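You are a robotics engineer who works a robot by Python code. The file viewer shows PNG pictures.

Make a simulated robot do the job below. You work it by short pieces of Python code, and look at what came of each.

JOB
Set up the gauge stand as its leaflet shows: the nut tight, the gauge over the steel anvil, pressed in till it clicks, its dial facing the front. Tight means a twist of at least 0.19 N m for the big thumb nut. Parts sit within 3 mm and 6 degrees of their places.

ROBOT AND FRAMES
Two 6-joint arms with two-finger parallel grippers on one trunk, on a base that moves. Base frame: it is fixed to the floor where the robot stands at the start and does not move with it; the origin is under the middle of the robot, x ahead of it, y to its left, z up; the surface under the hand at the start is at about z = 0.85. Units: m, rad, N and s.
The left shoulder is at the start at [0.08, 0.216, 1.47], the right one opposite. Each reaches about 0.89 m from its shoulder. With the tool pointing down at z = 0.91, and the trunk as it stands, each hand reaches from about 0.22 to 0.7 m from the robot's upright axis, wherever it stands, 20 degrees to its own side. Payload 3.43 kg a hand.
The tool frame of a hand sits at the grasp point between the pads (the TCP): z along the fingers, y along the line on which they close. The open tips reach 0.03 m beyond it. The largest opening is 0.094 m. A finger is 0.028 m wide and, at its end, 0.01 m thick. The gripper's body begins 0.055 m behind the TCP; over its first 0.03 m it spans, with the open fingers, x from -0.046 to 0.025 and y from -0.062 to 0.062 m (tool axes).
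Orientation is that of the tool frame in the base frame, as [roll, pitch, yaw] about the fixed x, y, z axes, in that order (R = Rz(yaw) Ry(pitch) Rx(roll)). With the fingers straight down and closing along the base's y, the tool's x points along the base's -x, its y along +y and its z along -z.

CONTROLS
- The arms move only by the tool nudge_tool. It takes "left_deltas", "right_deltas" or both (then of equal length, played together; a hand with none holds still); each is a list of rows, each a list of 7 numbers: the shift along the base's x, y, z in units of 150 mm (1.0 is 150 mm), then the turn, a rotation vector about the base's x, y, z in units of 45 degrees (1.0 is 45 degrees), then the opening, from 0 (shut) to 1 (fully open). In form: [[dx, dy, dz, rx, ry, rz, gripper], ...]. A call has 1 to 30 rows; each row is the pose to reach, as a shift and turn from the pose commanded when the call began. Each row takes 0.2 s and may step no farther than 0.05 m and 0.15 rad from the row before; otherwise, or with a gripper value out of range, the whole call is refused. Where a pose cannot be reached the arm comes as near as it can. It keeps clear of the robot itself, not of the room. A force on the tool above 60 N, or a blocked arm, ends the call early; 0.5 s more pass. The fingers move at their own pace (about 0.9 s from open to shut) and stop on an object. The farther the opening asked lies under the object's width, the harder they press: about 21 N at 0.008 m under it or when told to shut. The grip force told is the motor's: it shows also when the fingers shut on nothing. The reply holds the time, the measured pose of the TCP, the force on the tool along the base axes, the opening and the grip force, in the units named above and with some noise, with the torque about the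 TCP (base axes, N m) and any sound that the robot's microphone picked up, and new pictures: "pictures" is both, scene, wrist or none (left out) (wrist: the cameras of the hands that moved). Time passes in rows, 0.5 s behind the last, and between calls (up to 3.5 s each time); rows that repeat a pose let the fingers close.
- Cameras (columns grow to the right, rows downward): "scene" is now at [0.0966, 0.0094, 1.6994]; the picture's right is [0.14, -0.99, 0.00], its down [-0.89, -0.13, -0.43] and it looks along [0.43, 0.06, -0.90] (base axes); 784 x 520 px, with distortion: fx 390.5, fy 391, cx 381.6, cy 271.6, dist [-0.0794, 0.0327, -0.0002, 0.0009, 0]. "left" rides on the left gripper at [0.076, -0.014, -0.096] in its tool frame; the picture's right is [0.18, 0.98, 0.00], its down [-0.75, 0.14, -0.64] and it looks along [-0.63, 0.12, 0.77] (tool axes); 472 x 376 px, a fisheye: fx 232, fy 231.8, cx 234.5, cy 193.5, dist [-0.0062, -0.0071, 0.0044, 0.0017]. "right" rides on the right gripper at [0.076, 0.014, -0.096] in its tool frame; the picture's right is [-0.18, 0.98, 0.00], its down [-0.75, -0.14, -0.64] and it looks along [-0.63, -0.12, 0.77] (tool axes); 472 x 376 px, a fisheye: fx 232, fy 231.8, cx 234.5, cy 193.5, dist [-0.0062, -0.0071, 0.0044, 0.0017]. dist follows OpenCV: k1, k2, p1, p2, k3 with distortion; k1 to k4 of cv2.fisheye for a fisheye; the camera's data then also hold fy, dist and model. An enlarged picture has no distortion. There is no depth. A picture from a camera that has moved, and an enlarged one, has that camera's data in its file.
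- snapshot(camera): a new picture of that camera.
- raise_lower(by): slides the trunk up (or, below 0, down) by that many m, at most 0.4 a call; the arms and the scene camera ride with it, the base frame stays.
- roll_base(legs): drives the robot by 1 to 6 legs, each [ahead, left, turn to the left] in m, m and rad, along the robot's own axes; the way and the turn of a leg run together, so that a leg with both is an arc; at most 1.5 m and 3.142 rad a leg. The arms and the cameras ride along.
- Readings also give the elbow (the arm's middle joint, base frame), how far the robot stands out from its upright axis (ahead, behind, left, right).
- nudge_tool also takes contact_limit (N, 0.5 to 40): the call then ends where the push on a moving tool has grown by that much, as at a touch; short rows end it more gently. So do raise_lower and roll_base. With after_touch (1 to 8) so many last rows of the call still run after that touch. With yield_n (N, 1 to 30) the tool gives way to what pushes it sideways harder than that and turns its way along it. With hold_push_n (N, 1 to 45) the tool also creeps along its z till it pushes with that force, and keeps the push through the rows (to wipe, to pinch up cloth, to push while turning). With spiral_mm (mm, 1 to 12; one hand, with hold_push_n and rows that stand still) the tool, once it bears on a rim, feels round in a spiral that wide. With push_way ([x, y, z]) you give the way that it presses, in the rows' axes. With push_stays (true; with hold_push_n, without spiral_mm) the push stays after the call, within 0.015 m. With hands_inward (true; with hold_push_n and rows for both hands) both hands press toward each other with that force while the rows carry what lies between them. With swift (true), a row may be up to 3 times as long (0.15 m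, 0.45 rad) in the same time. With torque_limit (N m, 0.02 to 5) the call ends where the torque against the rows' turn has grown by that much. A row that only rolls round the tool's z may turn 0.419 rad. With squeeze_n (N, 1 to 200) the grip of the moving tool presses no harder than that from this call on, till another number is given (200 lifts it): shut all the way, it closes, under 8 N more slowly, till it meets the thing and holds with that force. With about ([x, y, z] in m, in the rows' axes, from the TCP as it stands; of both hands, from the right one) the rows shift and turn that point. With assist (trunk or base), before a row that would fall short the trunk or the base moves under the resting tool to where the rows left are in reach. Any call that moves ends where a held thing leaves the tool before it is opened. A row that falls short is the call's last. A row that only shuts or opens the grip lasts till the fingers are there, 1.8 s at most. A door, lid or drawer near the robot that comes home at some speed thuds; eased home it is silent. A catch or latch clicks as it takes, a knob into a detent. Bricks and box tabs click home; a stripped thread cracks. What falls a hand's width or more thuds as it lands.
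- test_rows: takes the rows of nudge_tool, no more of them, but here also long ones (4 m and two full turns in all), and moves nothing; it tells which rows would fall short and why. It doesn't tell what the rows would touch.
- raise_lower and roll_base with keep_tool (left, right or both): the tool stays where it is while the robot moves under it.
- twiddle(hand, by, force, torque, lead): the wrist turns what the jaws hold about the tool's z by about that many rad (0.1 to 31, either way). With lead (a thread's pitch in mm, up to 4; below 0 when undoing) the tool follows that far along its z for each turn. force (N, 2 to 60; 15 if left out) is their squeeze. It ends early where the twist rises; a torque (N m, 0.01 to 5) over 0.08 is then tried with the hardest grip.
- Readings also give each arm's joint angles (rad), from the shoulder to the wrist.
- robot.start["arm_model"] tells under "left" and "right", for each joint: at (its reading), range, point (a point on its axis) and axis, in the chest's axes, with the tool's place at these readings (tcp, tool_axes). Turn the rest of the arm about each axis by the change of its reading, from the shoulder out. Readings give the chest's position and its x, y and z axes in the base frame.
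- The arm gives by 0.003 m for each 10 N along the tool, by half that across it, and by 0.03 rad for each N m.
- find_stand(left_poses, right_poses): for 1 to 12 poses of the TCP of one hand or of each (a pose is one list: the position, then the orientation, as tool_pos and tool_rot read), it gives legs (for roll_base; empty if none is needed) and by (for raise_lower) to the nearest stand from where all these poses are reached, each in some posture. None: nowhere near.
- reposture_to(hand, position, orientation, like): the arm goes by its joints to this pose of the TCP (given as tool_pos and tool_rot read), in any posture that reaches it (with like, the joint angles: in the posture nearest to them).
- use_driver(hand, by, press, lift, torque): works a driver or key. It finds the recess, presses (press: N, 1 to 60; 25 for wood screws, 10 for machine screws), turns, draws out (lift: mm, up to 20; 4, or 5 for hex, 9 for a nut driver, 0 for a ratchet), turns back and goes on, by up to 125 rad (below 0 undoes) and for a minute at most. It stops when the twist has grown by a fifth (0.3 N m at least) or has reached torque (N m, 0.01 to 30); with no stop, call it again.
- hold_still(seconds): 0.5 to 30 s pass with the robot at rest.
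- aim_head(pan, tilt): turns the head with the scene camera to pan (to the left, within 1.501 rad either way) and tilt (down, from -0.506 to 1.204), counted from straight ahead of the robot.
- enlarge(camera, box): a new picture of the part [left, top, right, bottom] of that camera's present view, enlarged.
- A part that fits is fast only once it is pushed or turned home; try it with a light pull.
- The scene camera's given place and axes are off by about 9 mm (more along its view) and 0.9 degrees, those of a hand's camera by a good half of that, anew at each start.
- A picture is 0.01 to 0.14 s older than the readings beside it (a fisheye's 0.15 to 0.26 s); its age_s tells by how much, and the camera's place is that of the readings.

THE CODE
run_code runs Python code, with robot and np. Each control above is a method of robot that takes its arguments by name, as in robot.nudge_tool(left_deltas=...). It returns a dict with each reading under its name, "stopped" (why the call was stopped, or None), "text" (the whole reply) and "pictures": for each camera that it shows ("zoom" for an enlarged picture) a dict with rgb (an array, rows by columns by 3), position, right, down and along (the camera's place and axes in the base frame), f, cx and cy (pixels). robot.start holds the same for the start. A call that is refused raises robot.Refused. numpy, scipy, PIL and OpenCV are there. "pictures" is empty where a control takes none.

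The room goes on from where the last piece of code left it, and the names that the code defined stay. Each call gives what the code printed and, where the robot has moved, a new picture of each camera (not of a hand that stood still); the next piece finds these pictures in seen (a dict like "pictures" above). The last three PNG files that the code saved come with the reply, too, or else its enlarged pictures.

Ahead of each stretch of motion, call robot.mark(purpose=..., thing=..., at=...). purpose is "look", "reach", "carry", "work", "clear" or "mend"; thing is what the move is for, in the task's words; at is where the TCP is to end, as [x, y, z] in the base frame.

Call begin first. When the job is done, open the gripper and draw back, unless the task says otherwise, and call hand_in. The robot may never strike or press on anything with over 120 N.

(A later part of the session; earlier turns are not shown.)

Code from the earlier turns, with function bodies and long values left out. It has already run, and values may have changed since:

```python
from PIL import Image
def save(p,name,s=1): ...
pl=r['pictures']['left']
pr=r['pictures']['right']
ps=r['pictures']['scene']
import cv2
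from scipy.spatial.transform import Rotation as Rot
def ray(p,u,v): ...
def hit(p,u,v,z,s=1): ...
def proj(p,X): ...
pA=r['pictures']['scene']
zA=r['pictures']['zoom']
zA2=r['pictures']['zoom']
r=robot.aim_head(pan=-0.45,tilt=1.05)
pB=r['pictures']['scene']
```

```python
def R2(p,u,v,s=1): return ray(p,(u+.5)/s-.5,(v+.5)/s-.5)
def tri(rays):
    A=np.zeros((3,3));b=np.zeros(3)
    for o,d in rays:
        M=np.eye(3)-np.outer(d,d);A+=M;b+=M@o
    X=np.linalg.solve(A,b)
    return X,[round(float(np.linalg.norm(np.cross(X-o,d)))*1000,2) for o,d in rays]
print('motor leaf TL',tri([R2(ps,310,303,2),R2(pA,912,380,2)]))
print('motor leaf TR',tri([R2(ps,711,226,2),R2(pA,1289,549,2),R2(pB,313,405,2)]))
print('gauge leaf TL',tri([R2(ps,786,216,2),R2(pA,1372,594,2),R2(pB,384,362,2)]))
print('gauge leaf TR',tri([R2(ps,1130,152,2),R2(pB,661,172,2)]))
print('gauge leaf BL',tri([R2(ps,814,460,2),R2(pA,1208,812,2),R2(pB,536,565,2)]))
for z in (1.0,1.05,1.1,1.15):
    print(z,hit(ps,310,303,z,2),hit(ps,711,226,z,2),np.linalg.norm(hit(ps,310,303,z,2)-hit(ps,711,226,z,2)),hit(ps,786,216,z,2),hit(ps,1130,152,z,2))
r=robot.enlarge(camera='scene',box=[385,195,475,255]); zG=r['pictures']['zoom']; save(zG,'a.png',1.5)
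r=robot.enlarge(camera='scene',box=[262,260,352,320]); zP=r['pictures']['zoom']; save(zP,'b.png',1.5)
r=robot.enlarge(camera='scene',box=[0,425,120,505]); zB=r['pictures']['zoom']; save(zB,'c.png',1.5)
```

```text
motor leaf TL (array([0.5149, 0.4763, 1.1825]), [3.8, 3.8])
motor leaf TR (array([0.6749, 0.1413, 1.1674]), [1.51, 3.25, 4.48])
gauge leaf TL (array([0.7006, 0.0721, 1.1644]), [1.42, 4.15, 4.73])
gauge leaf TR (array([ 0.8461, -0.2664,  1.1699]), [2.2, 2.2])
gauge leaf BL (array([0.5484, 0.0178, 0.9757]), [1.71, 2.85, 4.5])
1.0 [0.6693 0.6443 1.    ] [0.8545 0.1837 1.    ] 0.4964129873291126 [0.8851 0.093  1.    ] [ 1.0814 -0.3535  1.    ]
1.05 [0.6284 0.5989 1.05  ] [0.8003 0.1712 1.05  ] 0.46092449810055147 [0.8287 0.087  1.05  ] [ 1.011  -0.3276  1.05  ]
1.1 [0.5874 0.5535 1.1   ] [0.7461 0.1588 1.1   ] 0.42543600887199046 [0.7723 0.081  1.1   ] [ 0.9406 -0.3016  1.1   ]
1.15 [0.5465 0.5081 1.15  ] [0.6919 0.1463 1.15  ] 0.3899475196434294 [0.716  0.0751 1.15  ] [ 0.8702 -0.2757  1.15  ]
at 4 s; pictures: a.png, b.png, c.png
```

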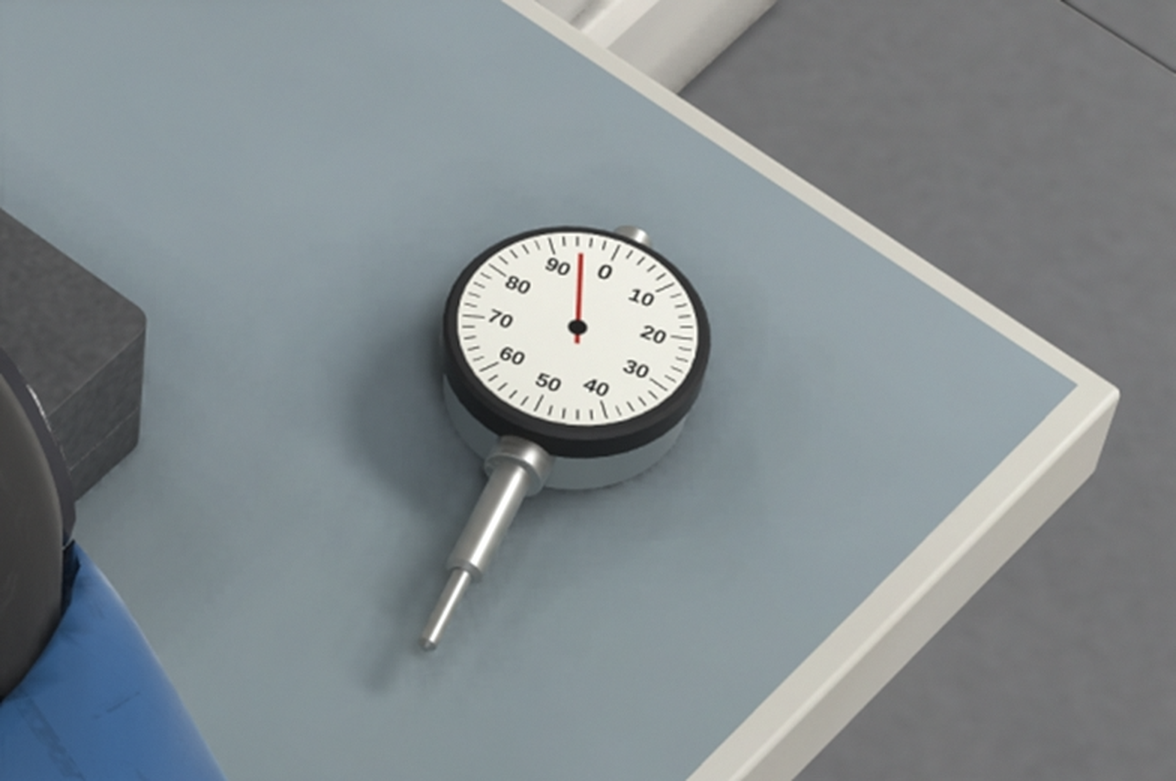

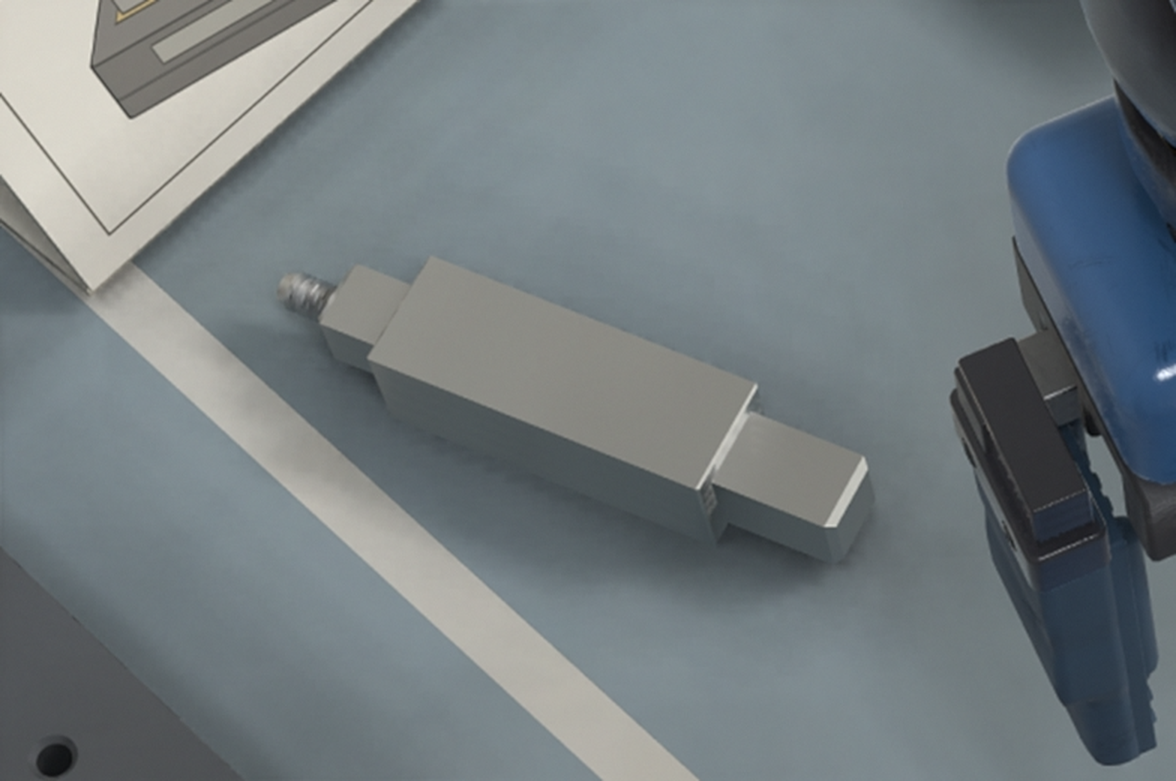

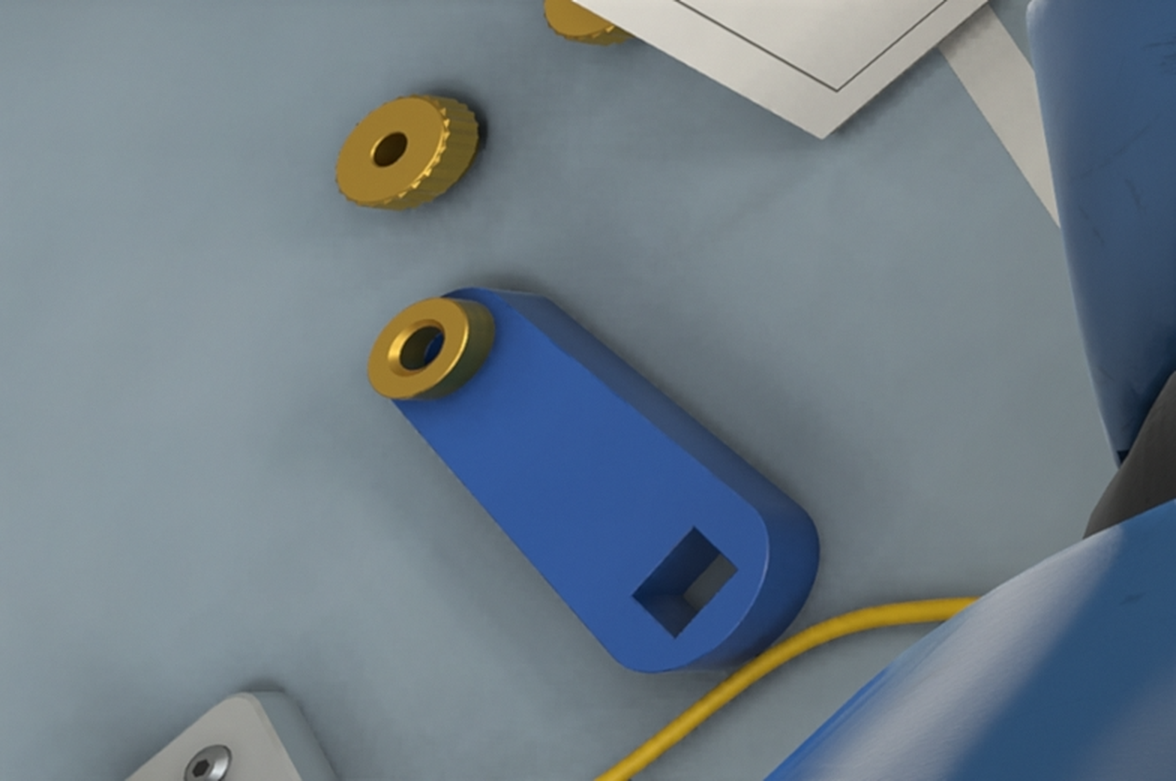

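```python
rs=[robot.snapshot(camera='left') for i in range(8)]
print(rs[0].keys()); print(rs[0]['text'])
print(np.array([r['pictures']['left']['position'] for r in rs]))
print(np.array([r['pictures']['left']['along'] for r in rs]))
if 'left_tool_pos' in rs[0]:
    print(np.array([list(r['left_tool_pos'])+list(r['left_tool_rot']) for r in rs]))
    print(np.array([list(r['left_joint angles']) for r in rs]))
    print([r['t'] for r in rs])
import time
```

```text
dict_keys(['stopped', 'text', 'taken', 'pictures'])
taken
[[0.4743 0.2323 1.0976]
 [0.4743 0.2323 1.0976]
 [0.4743 0.2323 1.0976]
 [0.4743 0.2323 1.0976]
 [0.4743 0.2323 1.0976]
 [0.4743 0.2323 1.0976]
 [0.4743 0.2323 1.0976]
 [0.4743 0.2323 1.0976]]
[[ 0.6308  0.1168 -0.7671]
 [ 0.6308  0.1168 -0.7671]
 [ 0.6308  0.1168 -0.7671]
 [ 0.6308  0.1168 -0.7671]
 [ 0.6308  0.1168 -0.7671]
 [ 0.6308  0.1168 -0.7671]
 [ 0.6308  0.1168 -0.7671]
 [ 0.6308  0.1168 -0.7671]]
at 4 s; pictures: none, as the robot has not moved
```

```python
from scipy.optimize import least_squares
from scipy.interpolate import PchipInterpolator
AM=robot.start['arm_model']
def Rz(a): return Rot.from_euler('z',a,degrees=True)
def Ry(a): return Rot.from_euler('y',a,degrees=True)
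def Rx(a): return Rot.from_euler('x',a,degrees=True)
RD=Rot.from_matrix(np.diag([-1.,1,-1]))
def ori(head,fwd=0): return Rz(head)*Ry(-fwd)*RD   # fwd>0: fingers point ahead along heading
def fk(h,q):
    m=AM[h];R=np.eye(3);t=np.zeros(3);pts=[]
    for i in range(7):
        ax=np.array(m['axis'][i]);p=np.array(m['point'][i]);pts.append(R@p+t)
        if np.linalg.norm(ax)<.5: continue
        Ri=Rot.from_rotvec(ax/np.linalg.norm(ax)*(q[i]-m['at'][i])).as_matrix()
        t=t+R@(p-Ri@p);R=R@Ri
    return R@np.array(m['tcp'])+t,Rot.from_matrix(R@np.array(m['tool_axes']).T),np.array(pts)
IDX=[0,1,3,4,5,6]
def ik(h,P,Rr,base=(0,0,0),cz=1.47,q0=None):
    B=Rz(base[2]);Pl=B.inv().apply(np.array(P)-[base[0],base[1],cz]);Rl=B.inv()*Rr
    m=AM[h];lo=np.array(m['range'])[IDX,0];hi=np.array(m['range'])[IDX,1]
    def f(x):
        q=np.zeros(7);q[IDX]=x;p,r,_=fk(h,q);return np.r_[p-Pl,0.3*(r*Rl.inv()).as_rotvec()]
    x0=np.clip(np.array(m['at'] if q0 is None else q0)[IDX],lo+1e-3,hi-1e-3)
    s=least_squares(f,x0,bounds=(lo,hi));q=np.zeros(7);q[IDX]=s.x
    return q,np.linalg.norm(s.fun),B.apply(fk(h,q)[2])+[base[0],base[1],cz]
S=dict(robot.start)
def upd(r):
    for k,v in r.items():
        if k!='pictures': S[k]=v
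    return r
def pose(h): return np.array(S[h+'_tool_pos'],float),Rot.from_euler('xyz',S[h+'_tool_rot'])
CMD={'left':[np.array([0.5485,0.2465,1.0005]),RD,1.0],'right':[np.array([0.4267,-0.1722,1.0]),RD,1.0]}
def path(h,wps,v=0.035,w=0.11,n=None,hold=0):
    # wps: (pos,Rot,grip); smooth path from the commanded pose
    P=[CMD[h][0]]+[np.array(a[0],float) for a in wps];Rs=[CMD[h][1]]+[a[1] for a in wps];G=[CMD[h][2]]+[a[2] for a in wps]
    d=[max(np.linalg.norm(P[i+1]-P[i])/v,(Rs[i+1]*Rs[i].inv()).magnitude()/w,1e-3) for i in range(len(wps))]
    s=np.r_[0,np.cumsum(d)]
    if n is None: n=max(2,int(np.ceil(s[-1]*1.15+1)))
    u=np.arange(1,n+1)/n; a=min(0.5,max(0.15,2/n)); vm=1/(1-a)
    e=np.where(u<a,vm*u*u/(2*a),np.where(u>1-a,1-vm*(1-u)**2/(2*a),vm*(u-a/2)))*s[-1]
    Q=[r.as_quat() for r in Rs]
    for i in range(1,len(Q)):
        if Q[i]@Q[i-1]<0: Q[i]=-Q[i]
    pp=PchipInterpolator(s,np.array(P))(e);qq=PchipInterpolator(s,np.array(Q))(e);gg=np.interp(e,s,G)
    out=[(pp[i],Rot.from_quat(qq[i]),float(gg[i])) for i in range(n)]
    return out+[out[-1]]*hold
def rows(h,pl):
    p0,R0,_=CMD[h]
    return [[float(x) for x in np.r_[(p-p0)/0.15,(R*R0.inv()).as_rotvec()/(np.pi/4),np.clip(g,0,1)]] for p,R,g in pl]
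def show(h):
    p,R=pose(h)
    print(h,'t',S['t'],'pos',p,'dcmd mm',np.round((p-CMD[h][0])*1000,1),'drot deg',np.round(np.degrees((R*CMD[h][1].inv()).as_rotvec()),2),'F',S[h+'_force'],'T',S[h+'_torque'],'open',S[h+'_opening'],S[h+'_gripper_force'],'q',S[h+'_joint angles'])
def run(left=None,right=None,**kw):
    a={}
    if left is not None:a['left_deltas']=rows('left',left)
    if right is not None:a['right_deltas']=rows('right',right)
    r=upd(robot.nudge_tool(**a,**kw))
    for h,pl in(('left',left),('right',right)):
        if pl is None: continue
        if r['stopped'] or 'hold_push_n' in kw or 'yield_n' in kw: CMD[h]=[*pose(h),pl[-1][2]]
        else: CMD[h]=list(pl[-1])
        show(h)
    print('stopped:',r['stopped'],'|',{k:r[k] for k in r if k not in robot.start})
    return r
for p,(u,v),z in ((zB,(686,582),.866),(zB,(416,349),.874),(zA2,(367,410),.866),(zA2,(465,215),.874),(zB,(390,149),.862),(zA2,(562,148),.862),(zA2,(670,207),.862),(zB,(822,138),.85),(zA2,(612,368),.85)): print(hit(p,u,v,z,1.5))
pl_=path('left',[((0.45,0.33,1.06),ori(10),0.9),((0.39,0.53,1.0),ori(35),0.65)])
print(len(pl_)); print(robot.test_rows(left_deltas=rows('left',pl_))['text'])
print(ik('left',(0.39,0.53,0.885),ori(35)))
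```

```text
[0.3596 0.5169 0.866 ]
[0.4274 0.5602 0.874 ]
[0.35   0.4959 0.866 ]
[0.4164 0.5381 0.874 ]
[0.4773 0.5728 0.862 ]
[0.4653 0.5501 0.862 ]
[0.482  0.5097 0.862 ]
[0.4438 0.4953 0.85  ]
[0.4328 0.4734 0.85  ]
13
left hand would fall short: row 3, 4, 5, 6, 7, 8, 9, 10 (row 3: joint 5 at its end (1 is at the shoulder); short by 0.024 m and 0.017 rad; another posture of the arm reaches the last pose; with assist the robot looks for a place from which the rows are in reach)
(array([ 0.7919,  0.2462,  0.    ,  1.3218, -0.    , -1.5683, -0.1813]), np.float64(6.763333634734881e-13), array([[0.0797, 0.2156, 1.5721],
       [0.0797, 0.2156, 1.4702],
       [0.0983, 0.2344, 1.3648],
       [0.167 , 0.3041, 1.1278],
       [0.2383, 0.3763, 1.0905],
       [0.39  , 0.53  , 1.09  ],
       [0.39  , 0.53  , 1.02  ]]))
at 4 s; pictures: scene
```

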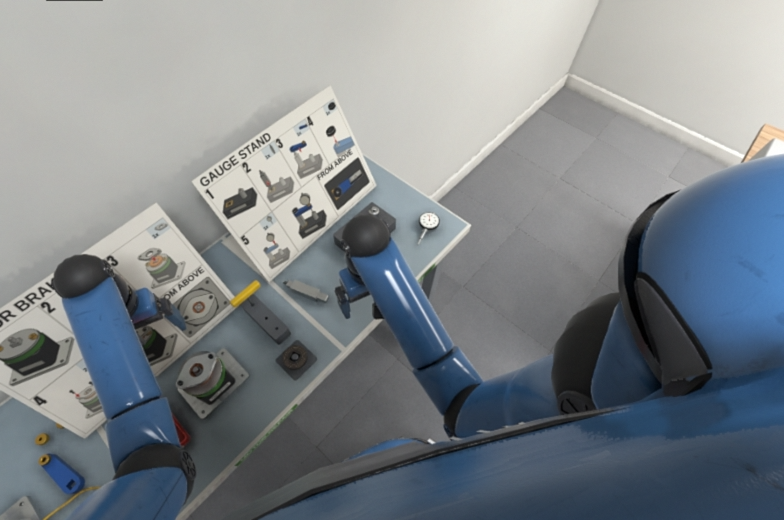

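```python
TH=np.radians(22.2); EA=np.array([np.cos(TH),np.sin(TH),0]); EB=np.array([-np.sin(TH),np.cos(TH),0])
def projN(p,X):
    X=np.array(X,float)-p['position']; c=np.stack([X@p['right'],X@p['down'],X@p['along']],-1)
    f=p['f']; fy=p.get('fy',f); m=p.get('model'); x=c[...,0]/c[...,2]; y=c[...,1]/c[...,2]
    if m=='fisheye':
        rr=np.hypot(c[...,0],c[...,1])+1e-12; th=np.arctan2(rr,c[...,2]); k=p['dist']; td=th*(1+k[0]*th**2+k[1]*th**4+k[2]*th**6+k[3]*th**8); x=c[...,0]/rr*td; y=c[...,1]/rr*td
    elif m=='radial':
        k=p['dist']; r2=x*x+y*y; g=1+k[0]*r2+k[1]*r2**2; x,y=x*g+2*k[2]*x*y+k[3]*(r2+2*x*x),y*g+k[2]*(r2+2*y*y)+2*k[3]*x*y
    return np.stack([f*x+p['cx'],fy*y+p['cy']],-1)
def ortho(p,a0,a1,b0,b1,z,res):
    aa,bb=np.meshgrid(np.arange(a1,a0,-res),np.arange(b1,b0,-res),indexing='ij')
    X=aa[...,None]*EA+bb[...,None]*EB+[0,0,z]; uv=projN(p,X).astype(np.float32)
    return cv2.remap(p['rgb'],uv[...,0],uv[...,1],cv2.INTER_CUBIC)
Image.fromarray(np.vstack([ortho(p,0.28,0.8,-0.75,0.95,0.85,0.0013) for p in (ps,pA,pB)])).save('a.png')
Image.fromarray(np.vstack([ortho(p,0.28,0.8,-0.75,0.95,0.85,0.0013) for p in (pl,pr)])).save('b.png')
```

```text
at 4 s; pictures: a.png, b.png
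```

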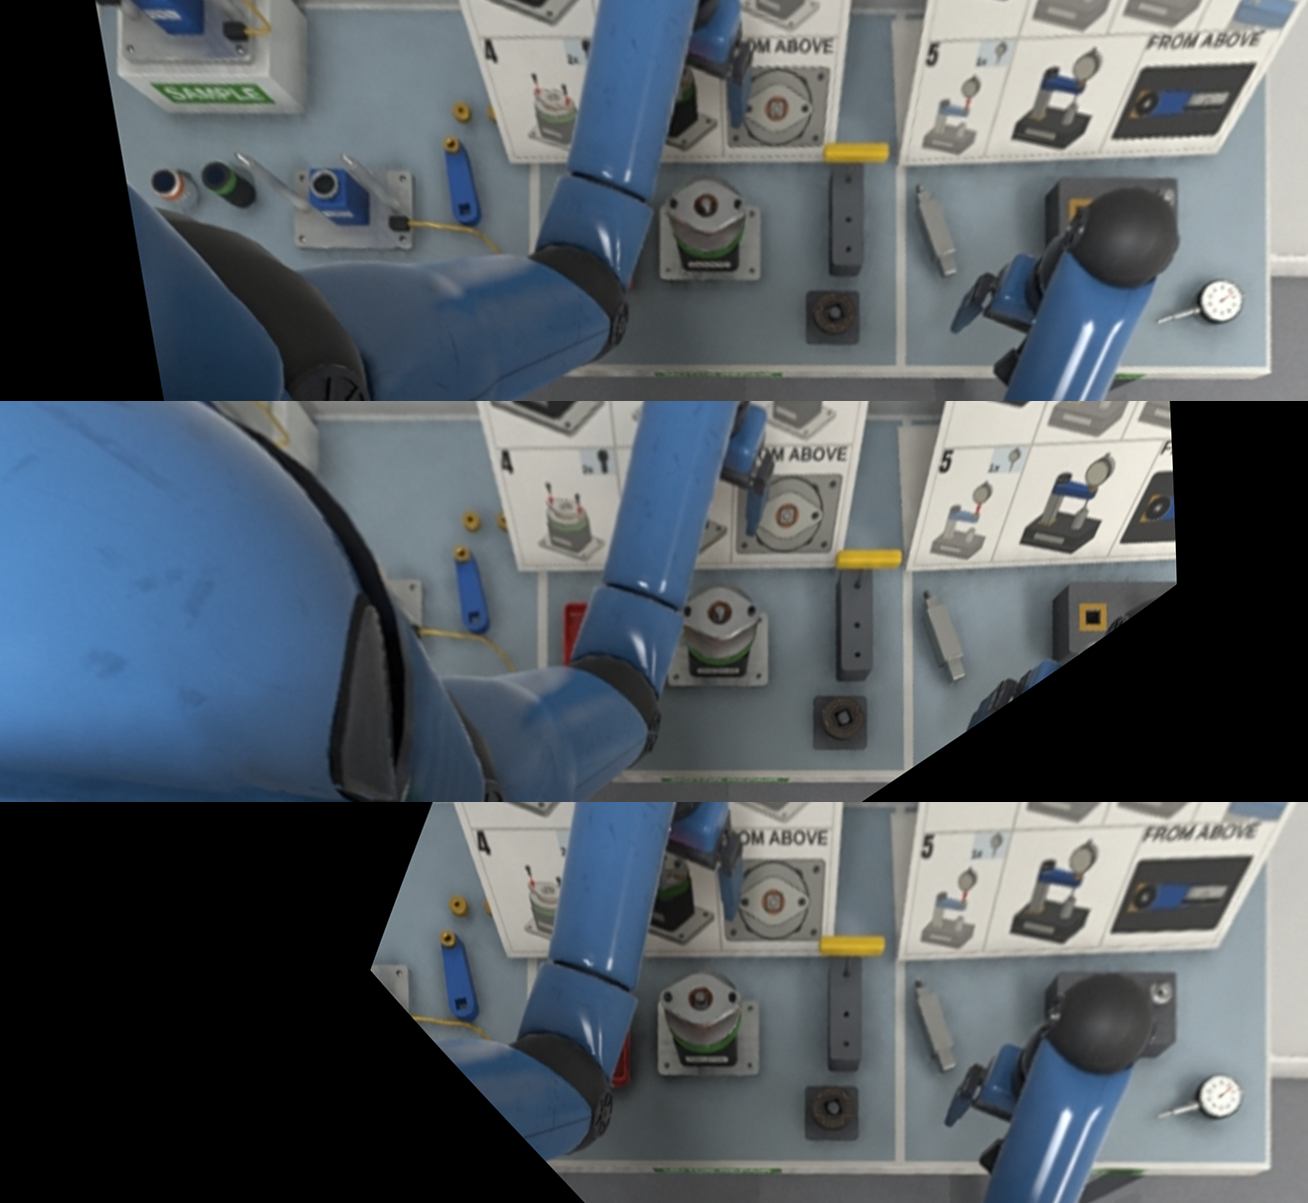

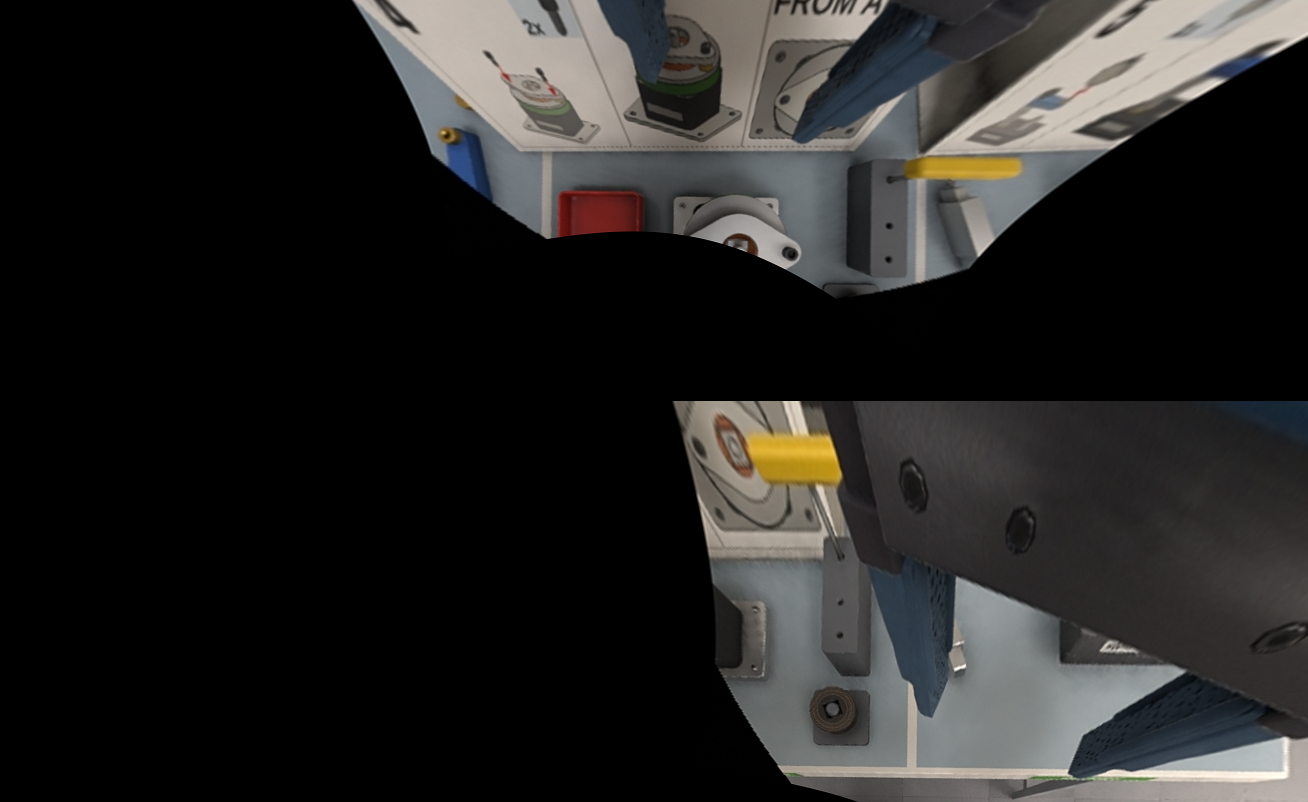

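```python
print(hit(pl,923,207,.874,2))
pl_=path('left',[((0.45,0.39,1.0),ori(17),0.8),((0.385,0.528,0.965),ori(34),0.62)])
t=robot.test_rows(left_deltas=rows('left',pl_))['text'];print(t)
if 'would fall short' not in t:
    robot.mark(purpose='reach',thing='the blue arm of the gauge stand',at=[0.388,0.53,0.883])
    r=run(left=pl_)
    r=robot.snapshot(camera='left'); L1=r['pictures']['left']; L1['tool']=pose('left'); save(L1,'a.png',2); print(L1['position'],pose('left')[1].inv().apply(L1['position']-pose('left')[0]))
```

```text
[0.4426 0.5424 0.874 ]
every row is in reach
left t 6.4 pos [0.3854 0.5271 0.966 ] dcmd mm [ 0.4 -0.9  1. ] drot deg [-0.02 -0.01 -0.05] F [0.2, 0.7, 0.2] T [-0.02, -0.03, 0.01] open 0.0589 0.0 q [0.794, 0.234, 0.0, 1.592, 0.0, -1.826, -0.202]
stopped: None | {"left joints allow a turn about the tool's z of": [2.793, -3.142]}
[0.3313 0.4736 1.063 ] [ 0.0748 -0.0142 -0.097 ]
at 6 s; pictures: scene, left, a.png
```

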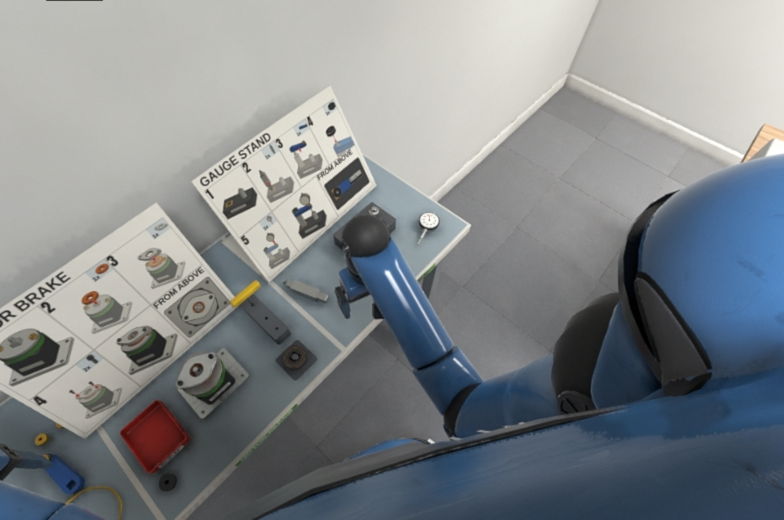

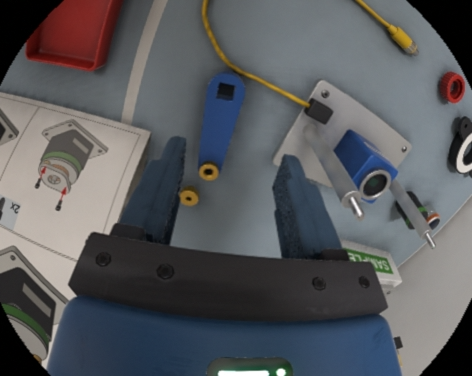

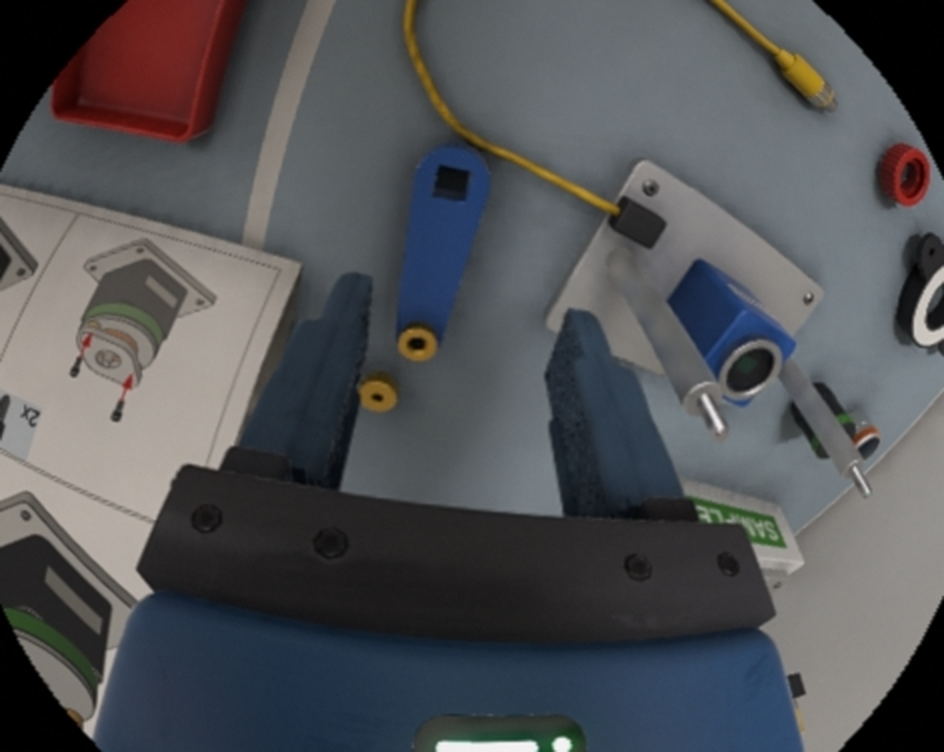

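```python
def zoom(cam,box,name=None,s=1.5):
    p=robot.enlarge(camera=cam,box=[int(round(b)) for b in box])['pictures']['zoom']; p['cam']=cam
    if cam!='scene': p['tool']=pose(cam); p['cmd']=(CMD[cam][0].copy(),CMD[cam][1])
    if name: save(p,name+'.png',s)
    return p
def snap(cam,name=None,s=2):
    p=robot.snapshot(camera=cam)['pictures'][cam]; p['cam']=cam
    if cam!='scene': p['tool']=pose(cam); p['cmd']=(CMD[cam][0].copy(),CMD[cam][1])
    if name: save(p,name+'.png',s)
    return p
zN=zoom('scene',[123,450,213,510],'a')
zL1=zoom('left',[150,60,310,210],'b',2); print(zL1['rgb'].shape,{k:v for k,v in zL1.items() if k!='rgb'})
pC=snap('scene','c')
print(hit(pC,168,482,.862))
```

```text
(472, 472, 3) {'position': array([0.3313, 0.4736, 1.063 ]), 'right': array([-0.7015,  0.7128,  0.0007]), 'down': array([0.5467, 0.5374, 0.6421]), 'along': array([ 0.4572,  0.4508, -0.7666]), 'f': 575.2, 'cx': 250.4, 'cy': 412.6, 'age_s': 0.199, 'cam': 'left', 'tool': (array([0.3854, 0.5271, 0.966 ]), Rotation.from_matrix(array([[-0.8295, -0.5585,  0.0002],
                            [-0.5585,  0.8295, -0.0003],
                            [ 0.    , -0.0004, -1.    ]]))), 'cmd': (array([0.385, 0.528, 0.965]), Rotation.from_matrix(array([[-0.829 , -0.5592,  0.    ],
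                            [-0.5592,  0.829 ,  0.    ],
                            [-0.    ,  0.    , -1.    ]])))}
[0.2846 0.3421 0.862 ]
at 6 s; pictures: a.png, b.png, c.png
```

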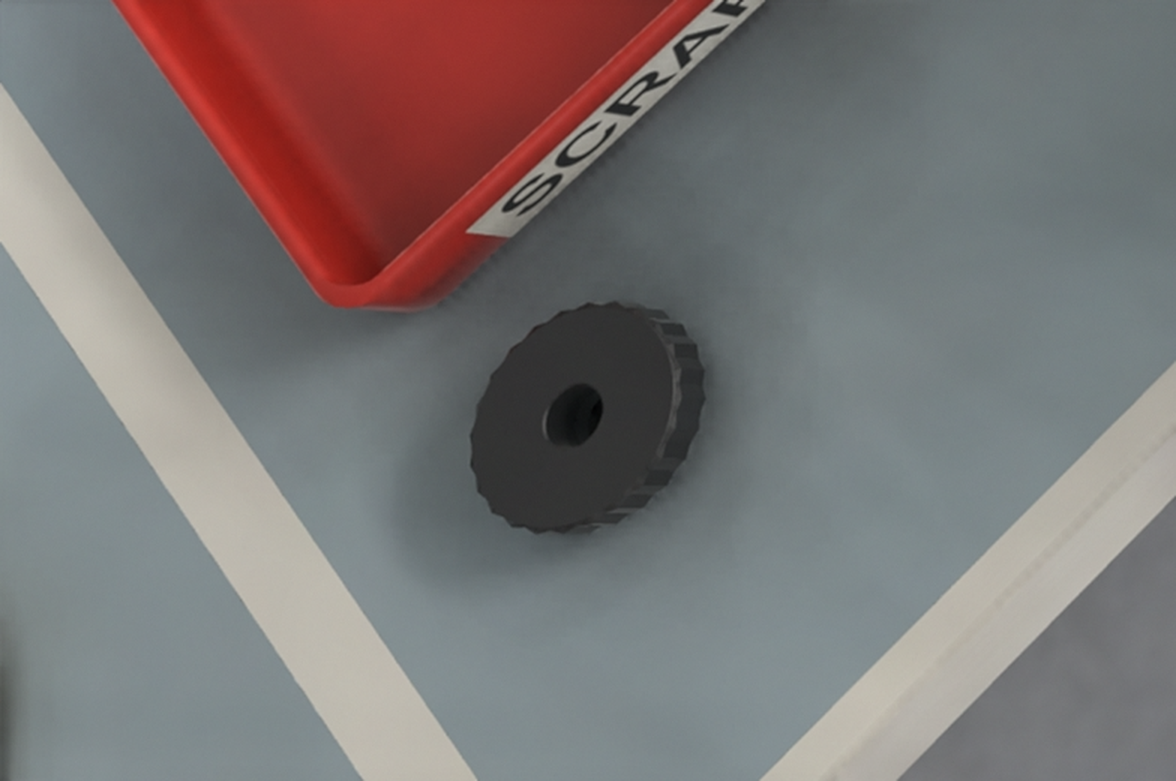

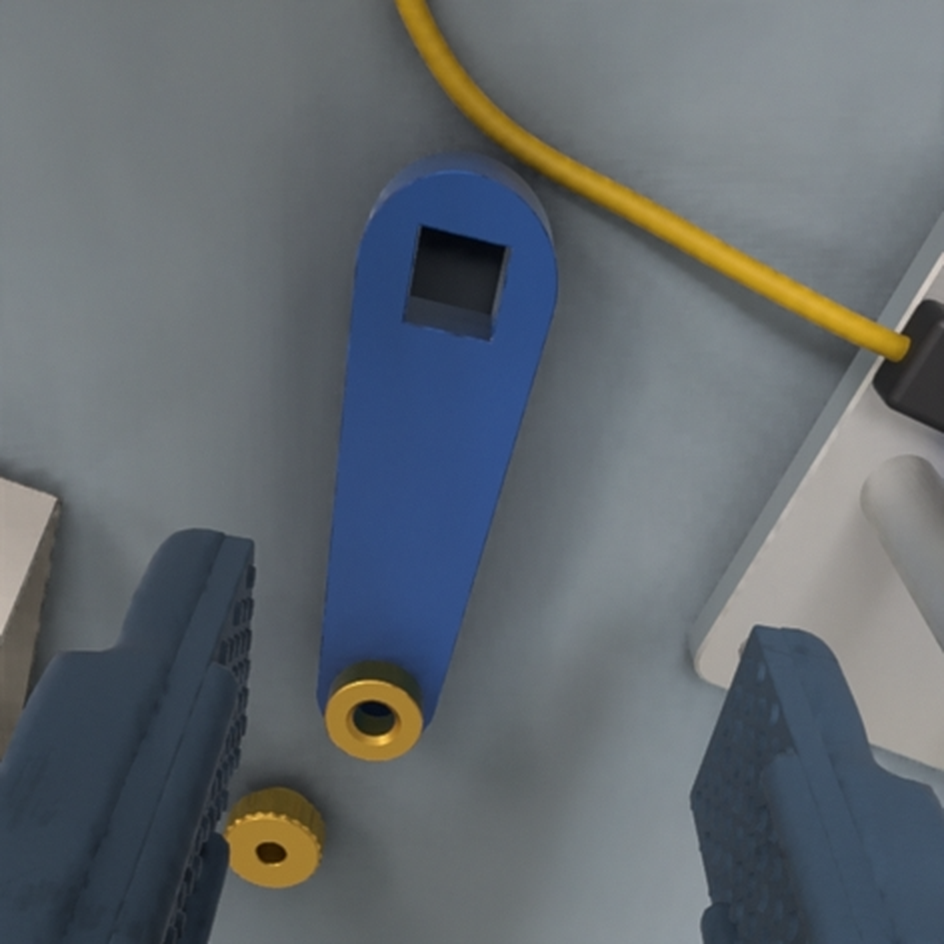

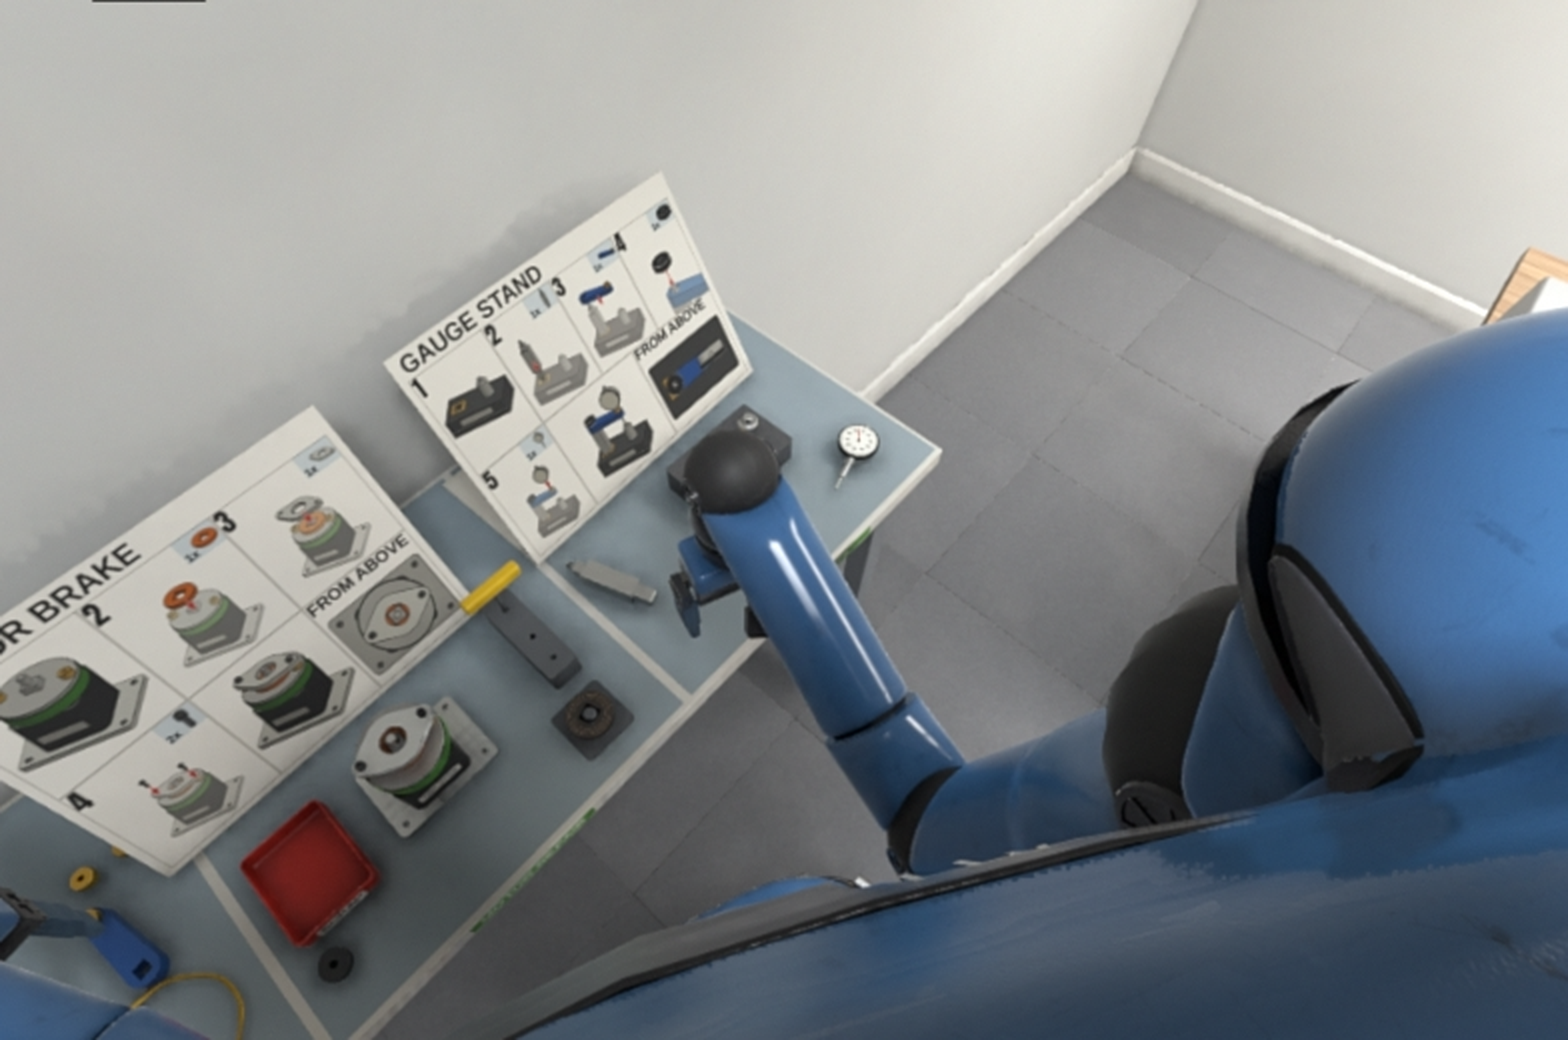

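```python
fL1=zoom('left',[135,120,215,200]); fL2=zoom('left',[250,135,330,215])
Image.fromarray(np.hstack([fL1['rgb'],fL2['rgb']])).resize((1888,944),Image.LANCZOS).save('a.png')
fR1=zoom('right',[105,135,185,215]); fR2=zoom('right',[285,105,365,185])
g=lambda a:(255*(a/255.)**0.6).astype(np.uint8)
Image.fromarray(g(np.hstack([fR1['rgb'],fR2['rgb']]))).resize((1888,944),Image.LANCZOS).save('b.png')
print(fL1['rgb'].shape,fR1['rgb'].shape)
fS=zoom('scene',[310,268,400,328],'c')
```

```text
(472, 472, 3) (472, 472, 3)
at 6 s; pictures: a.png, b.png, c.png
```

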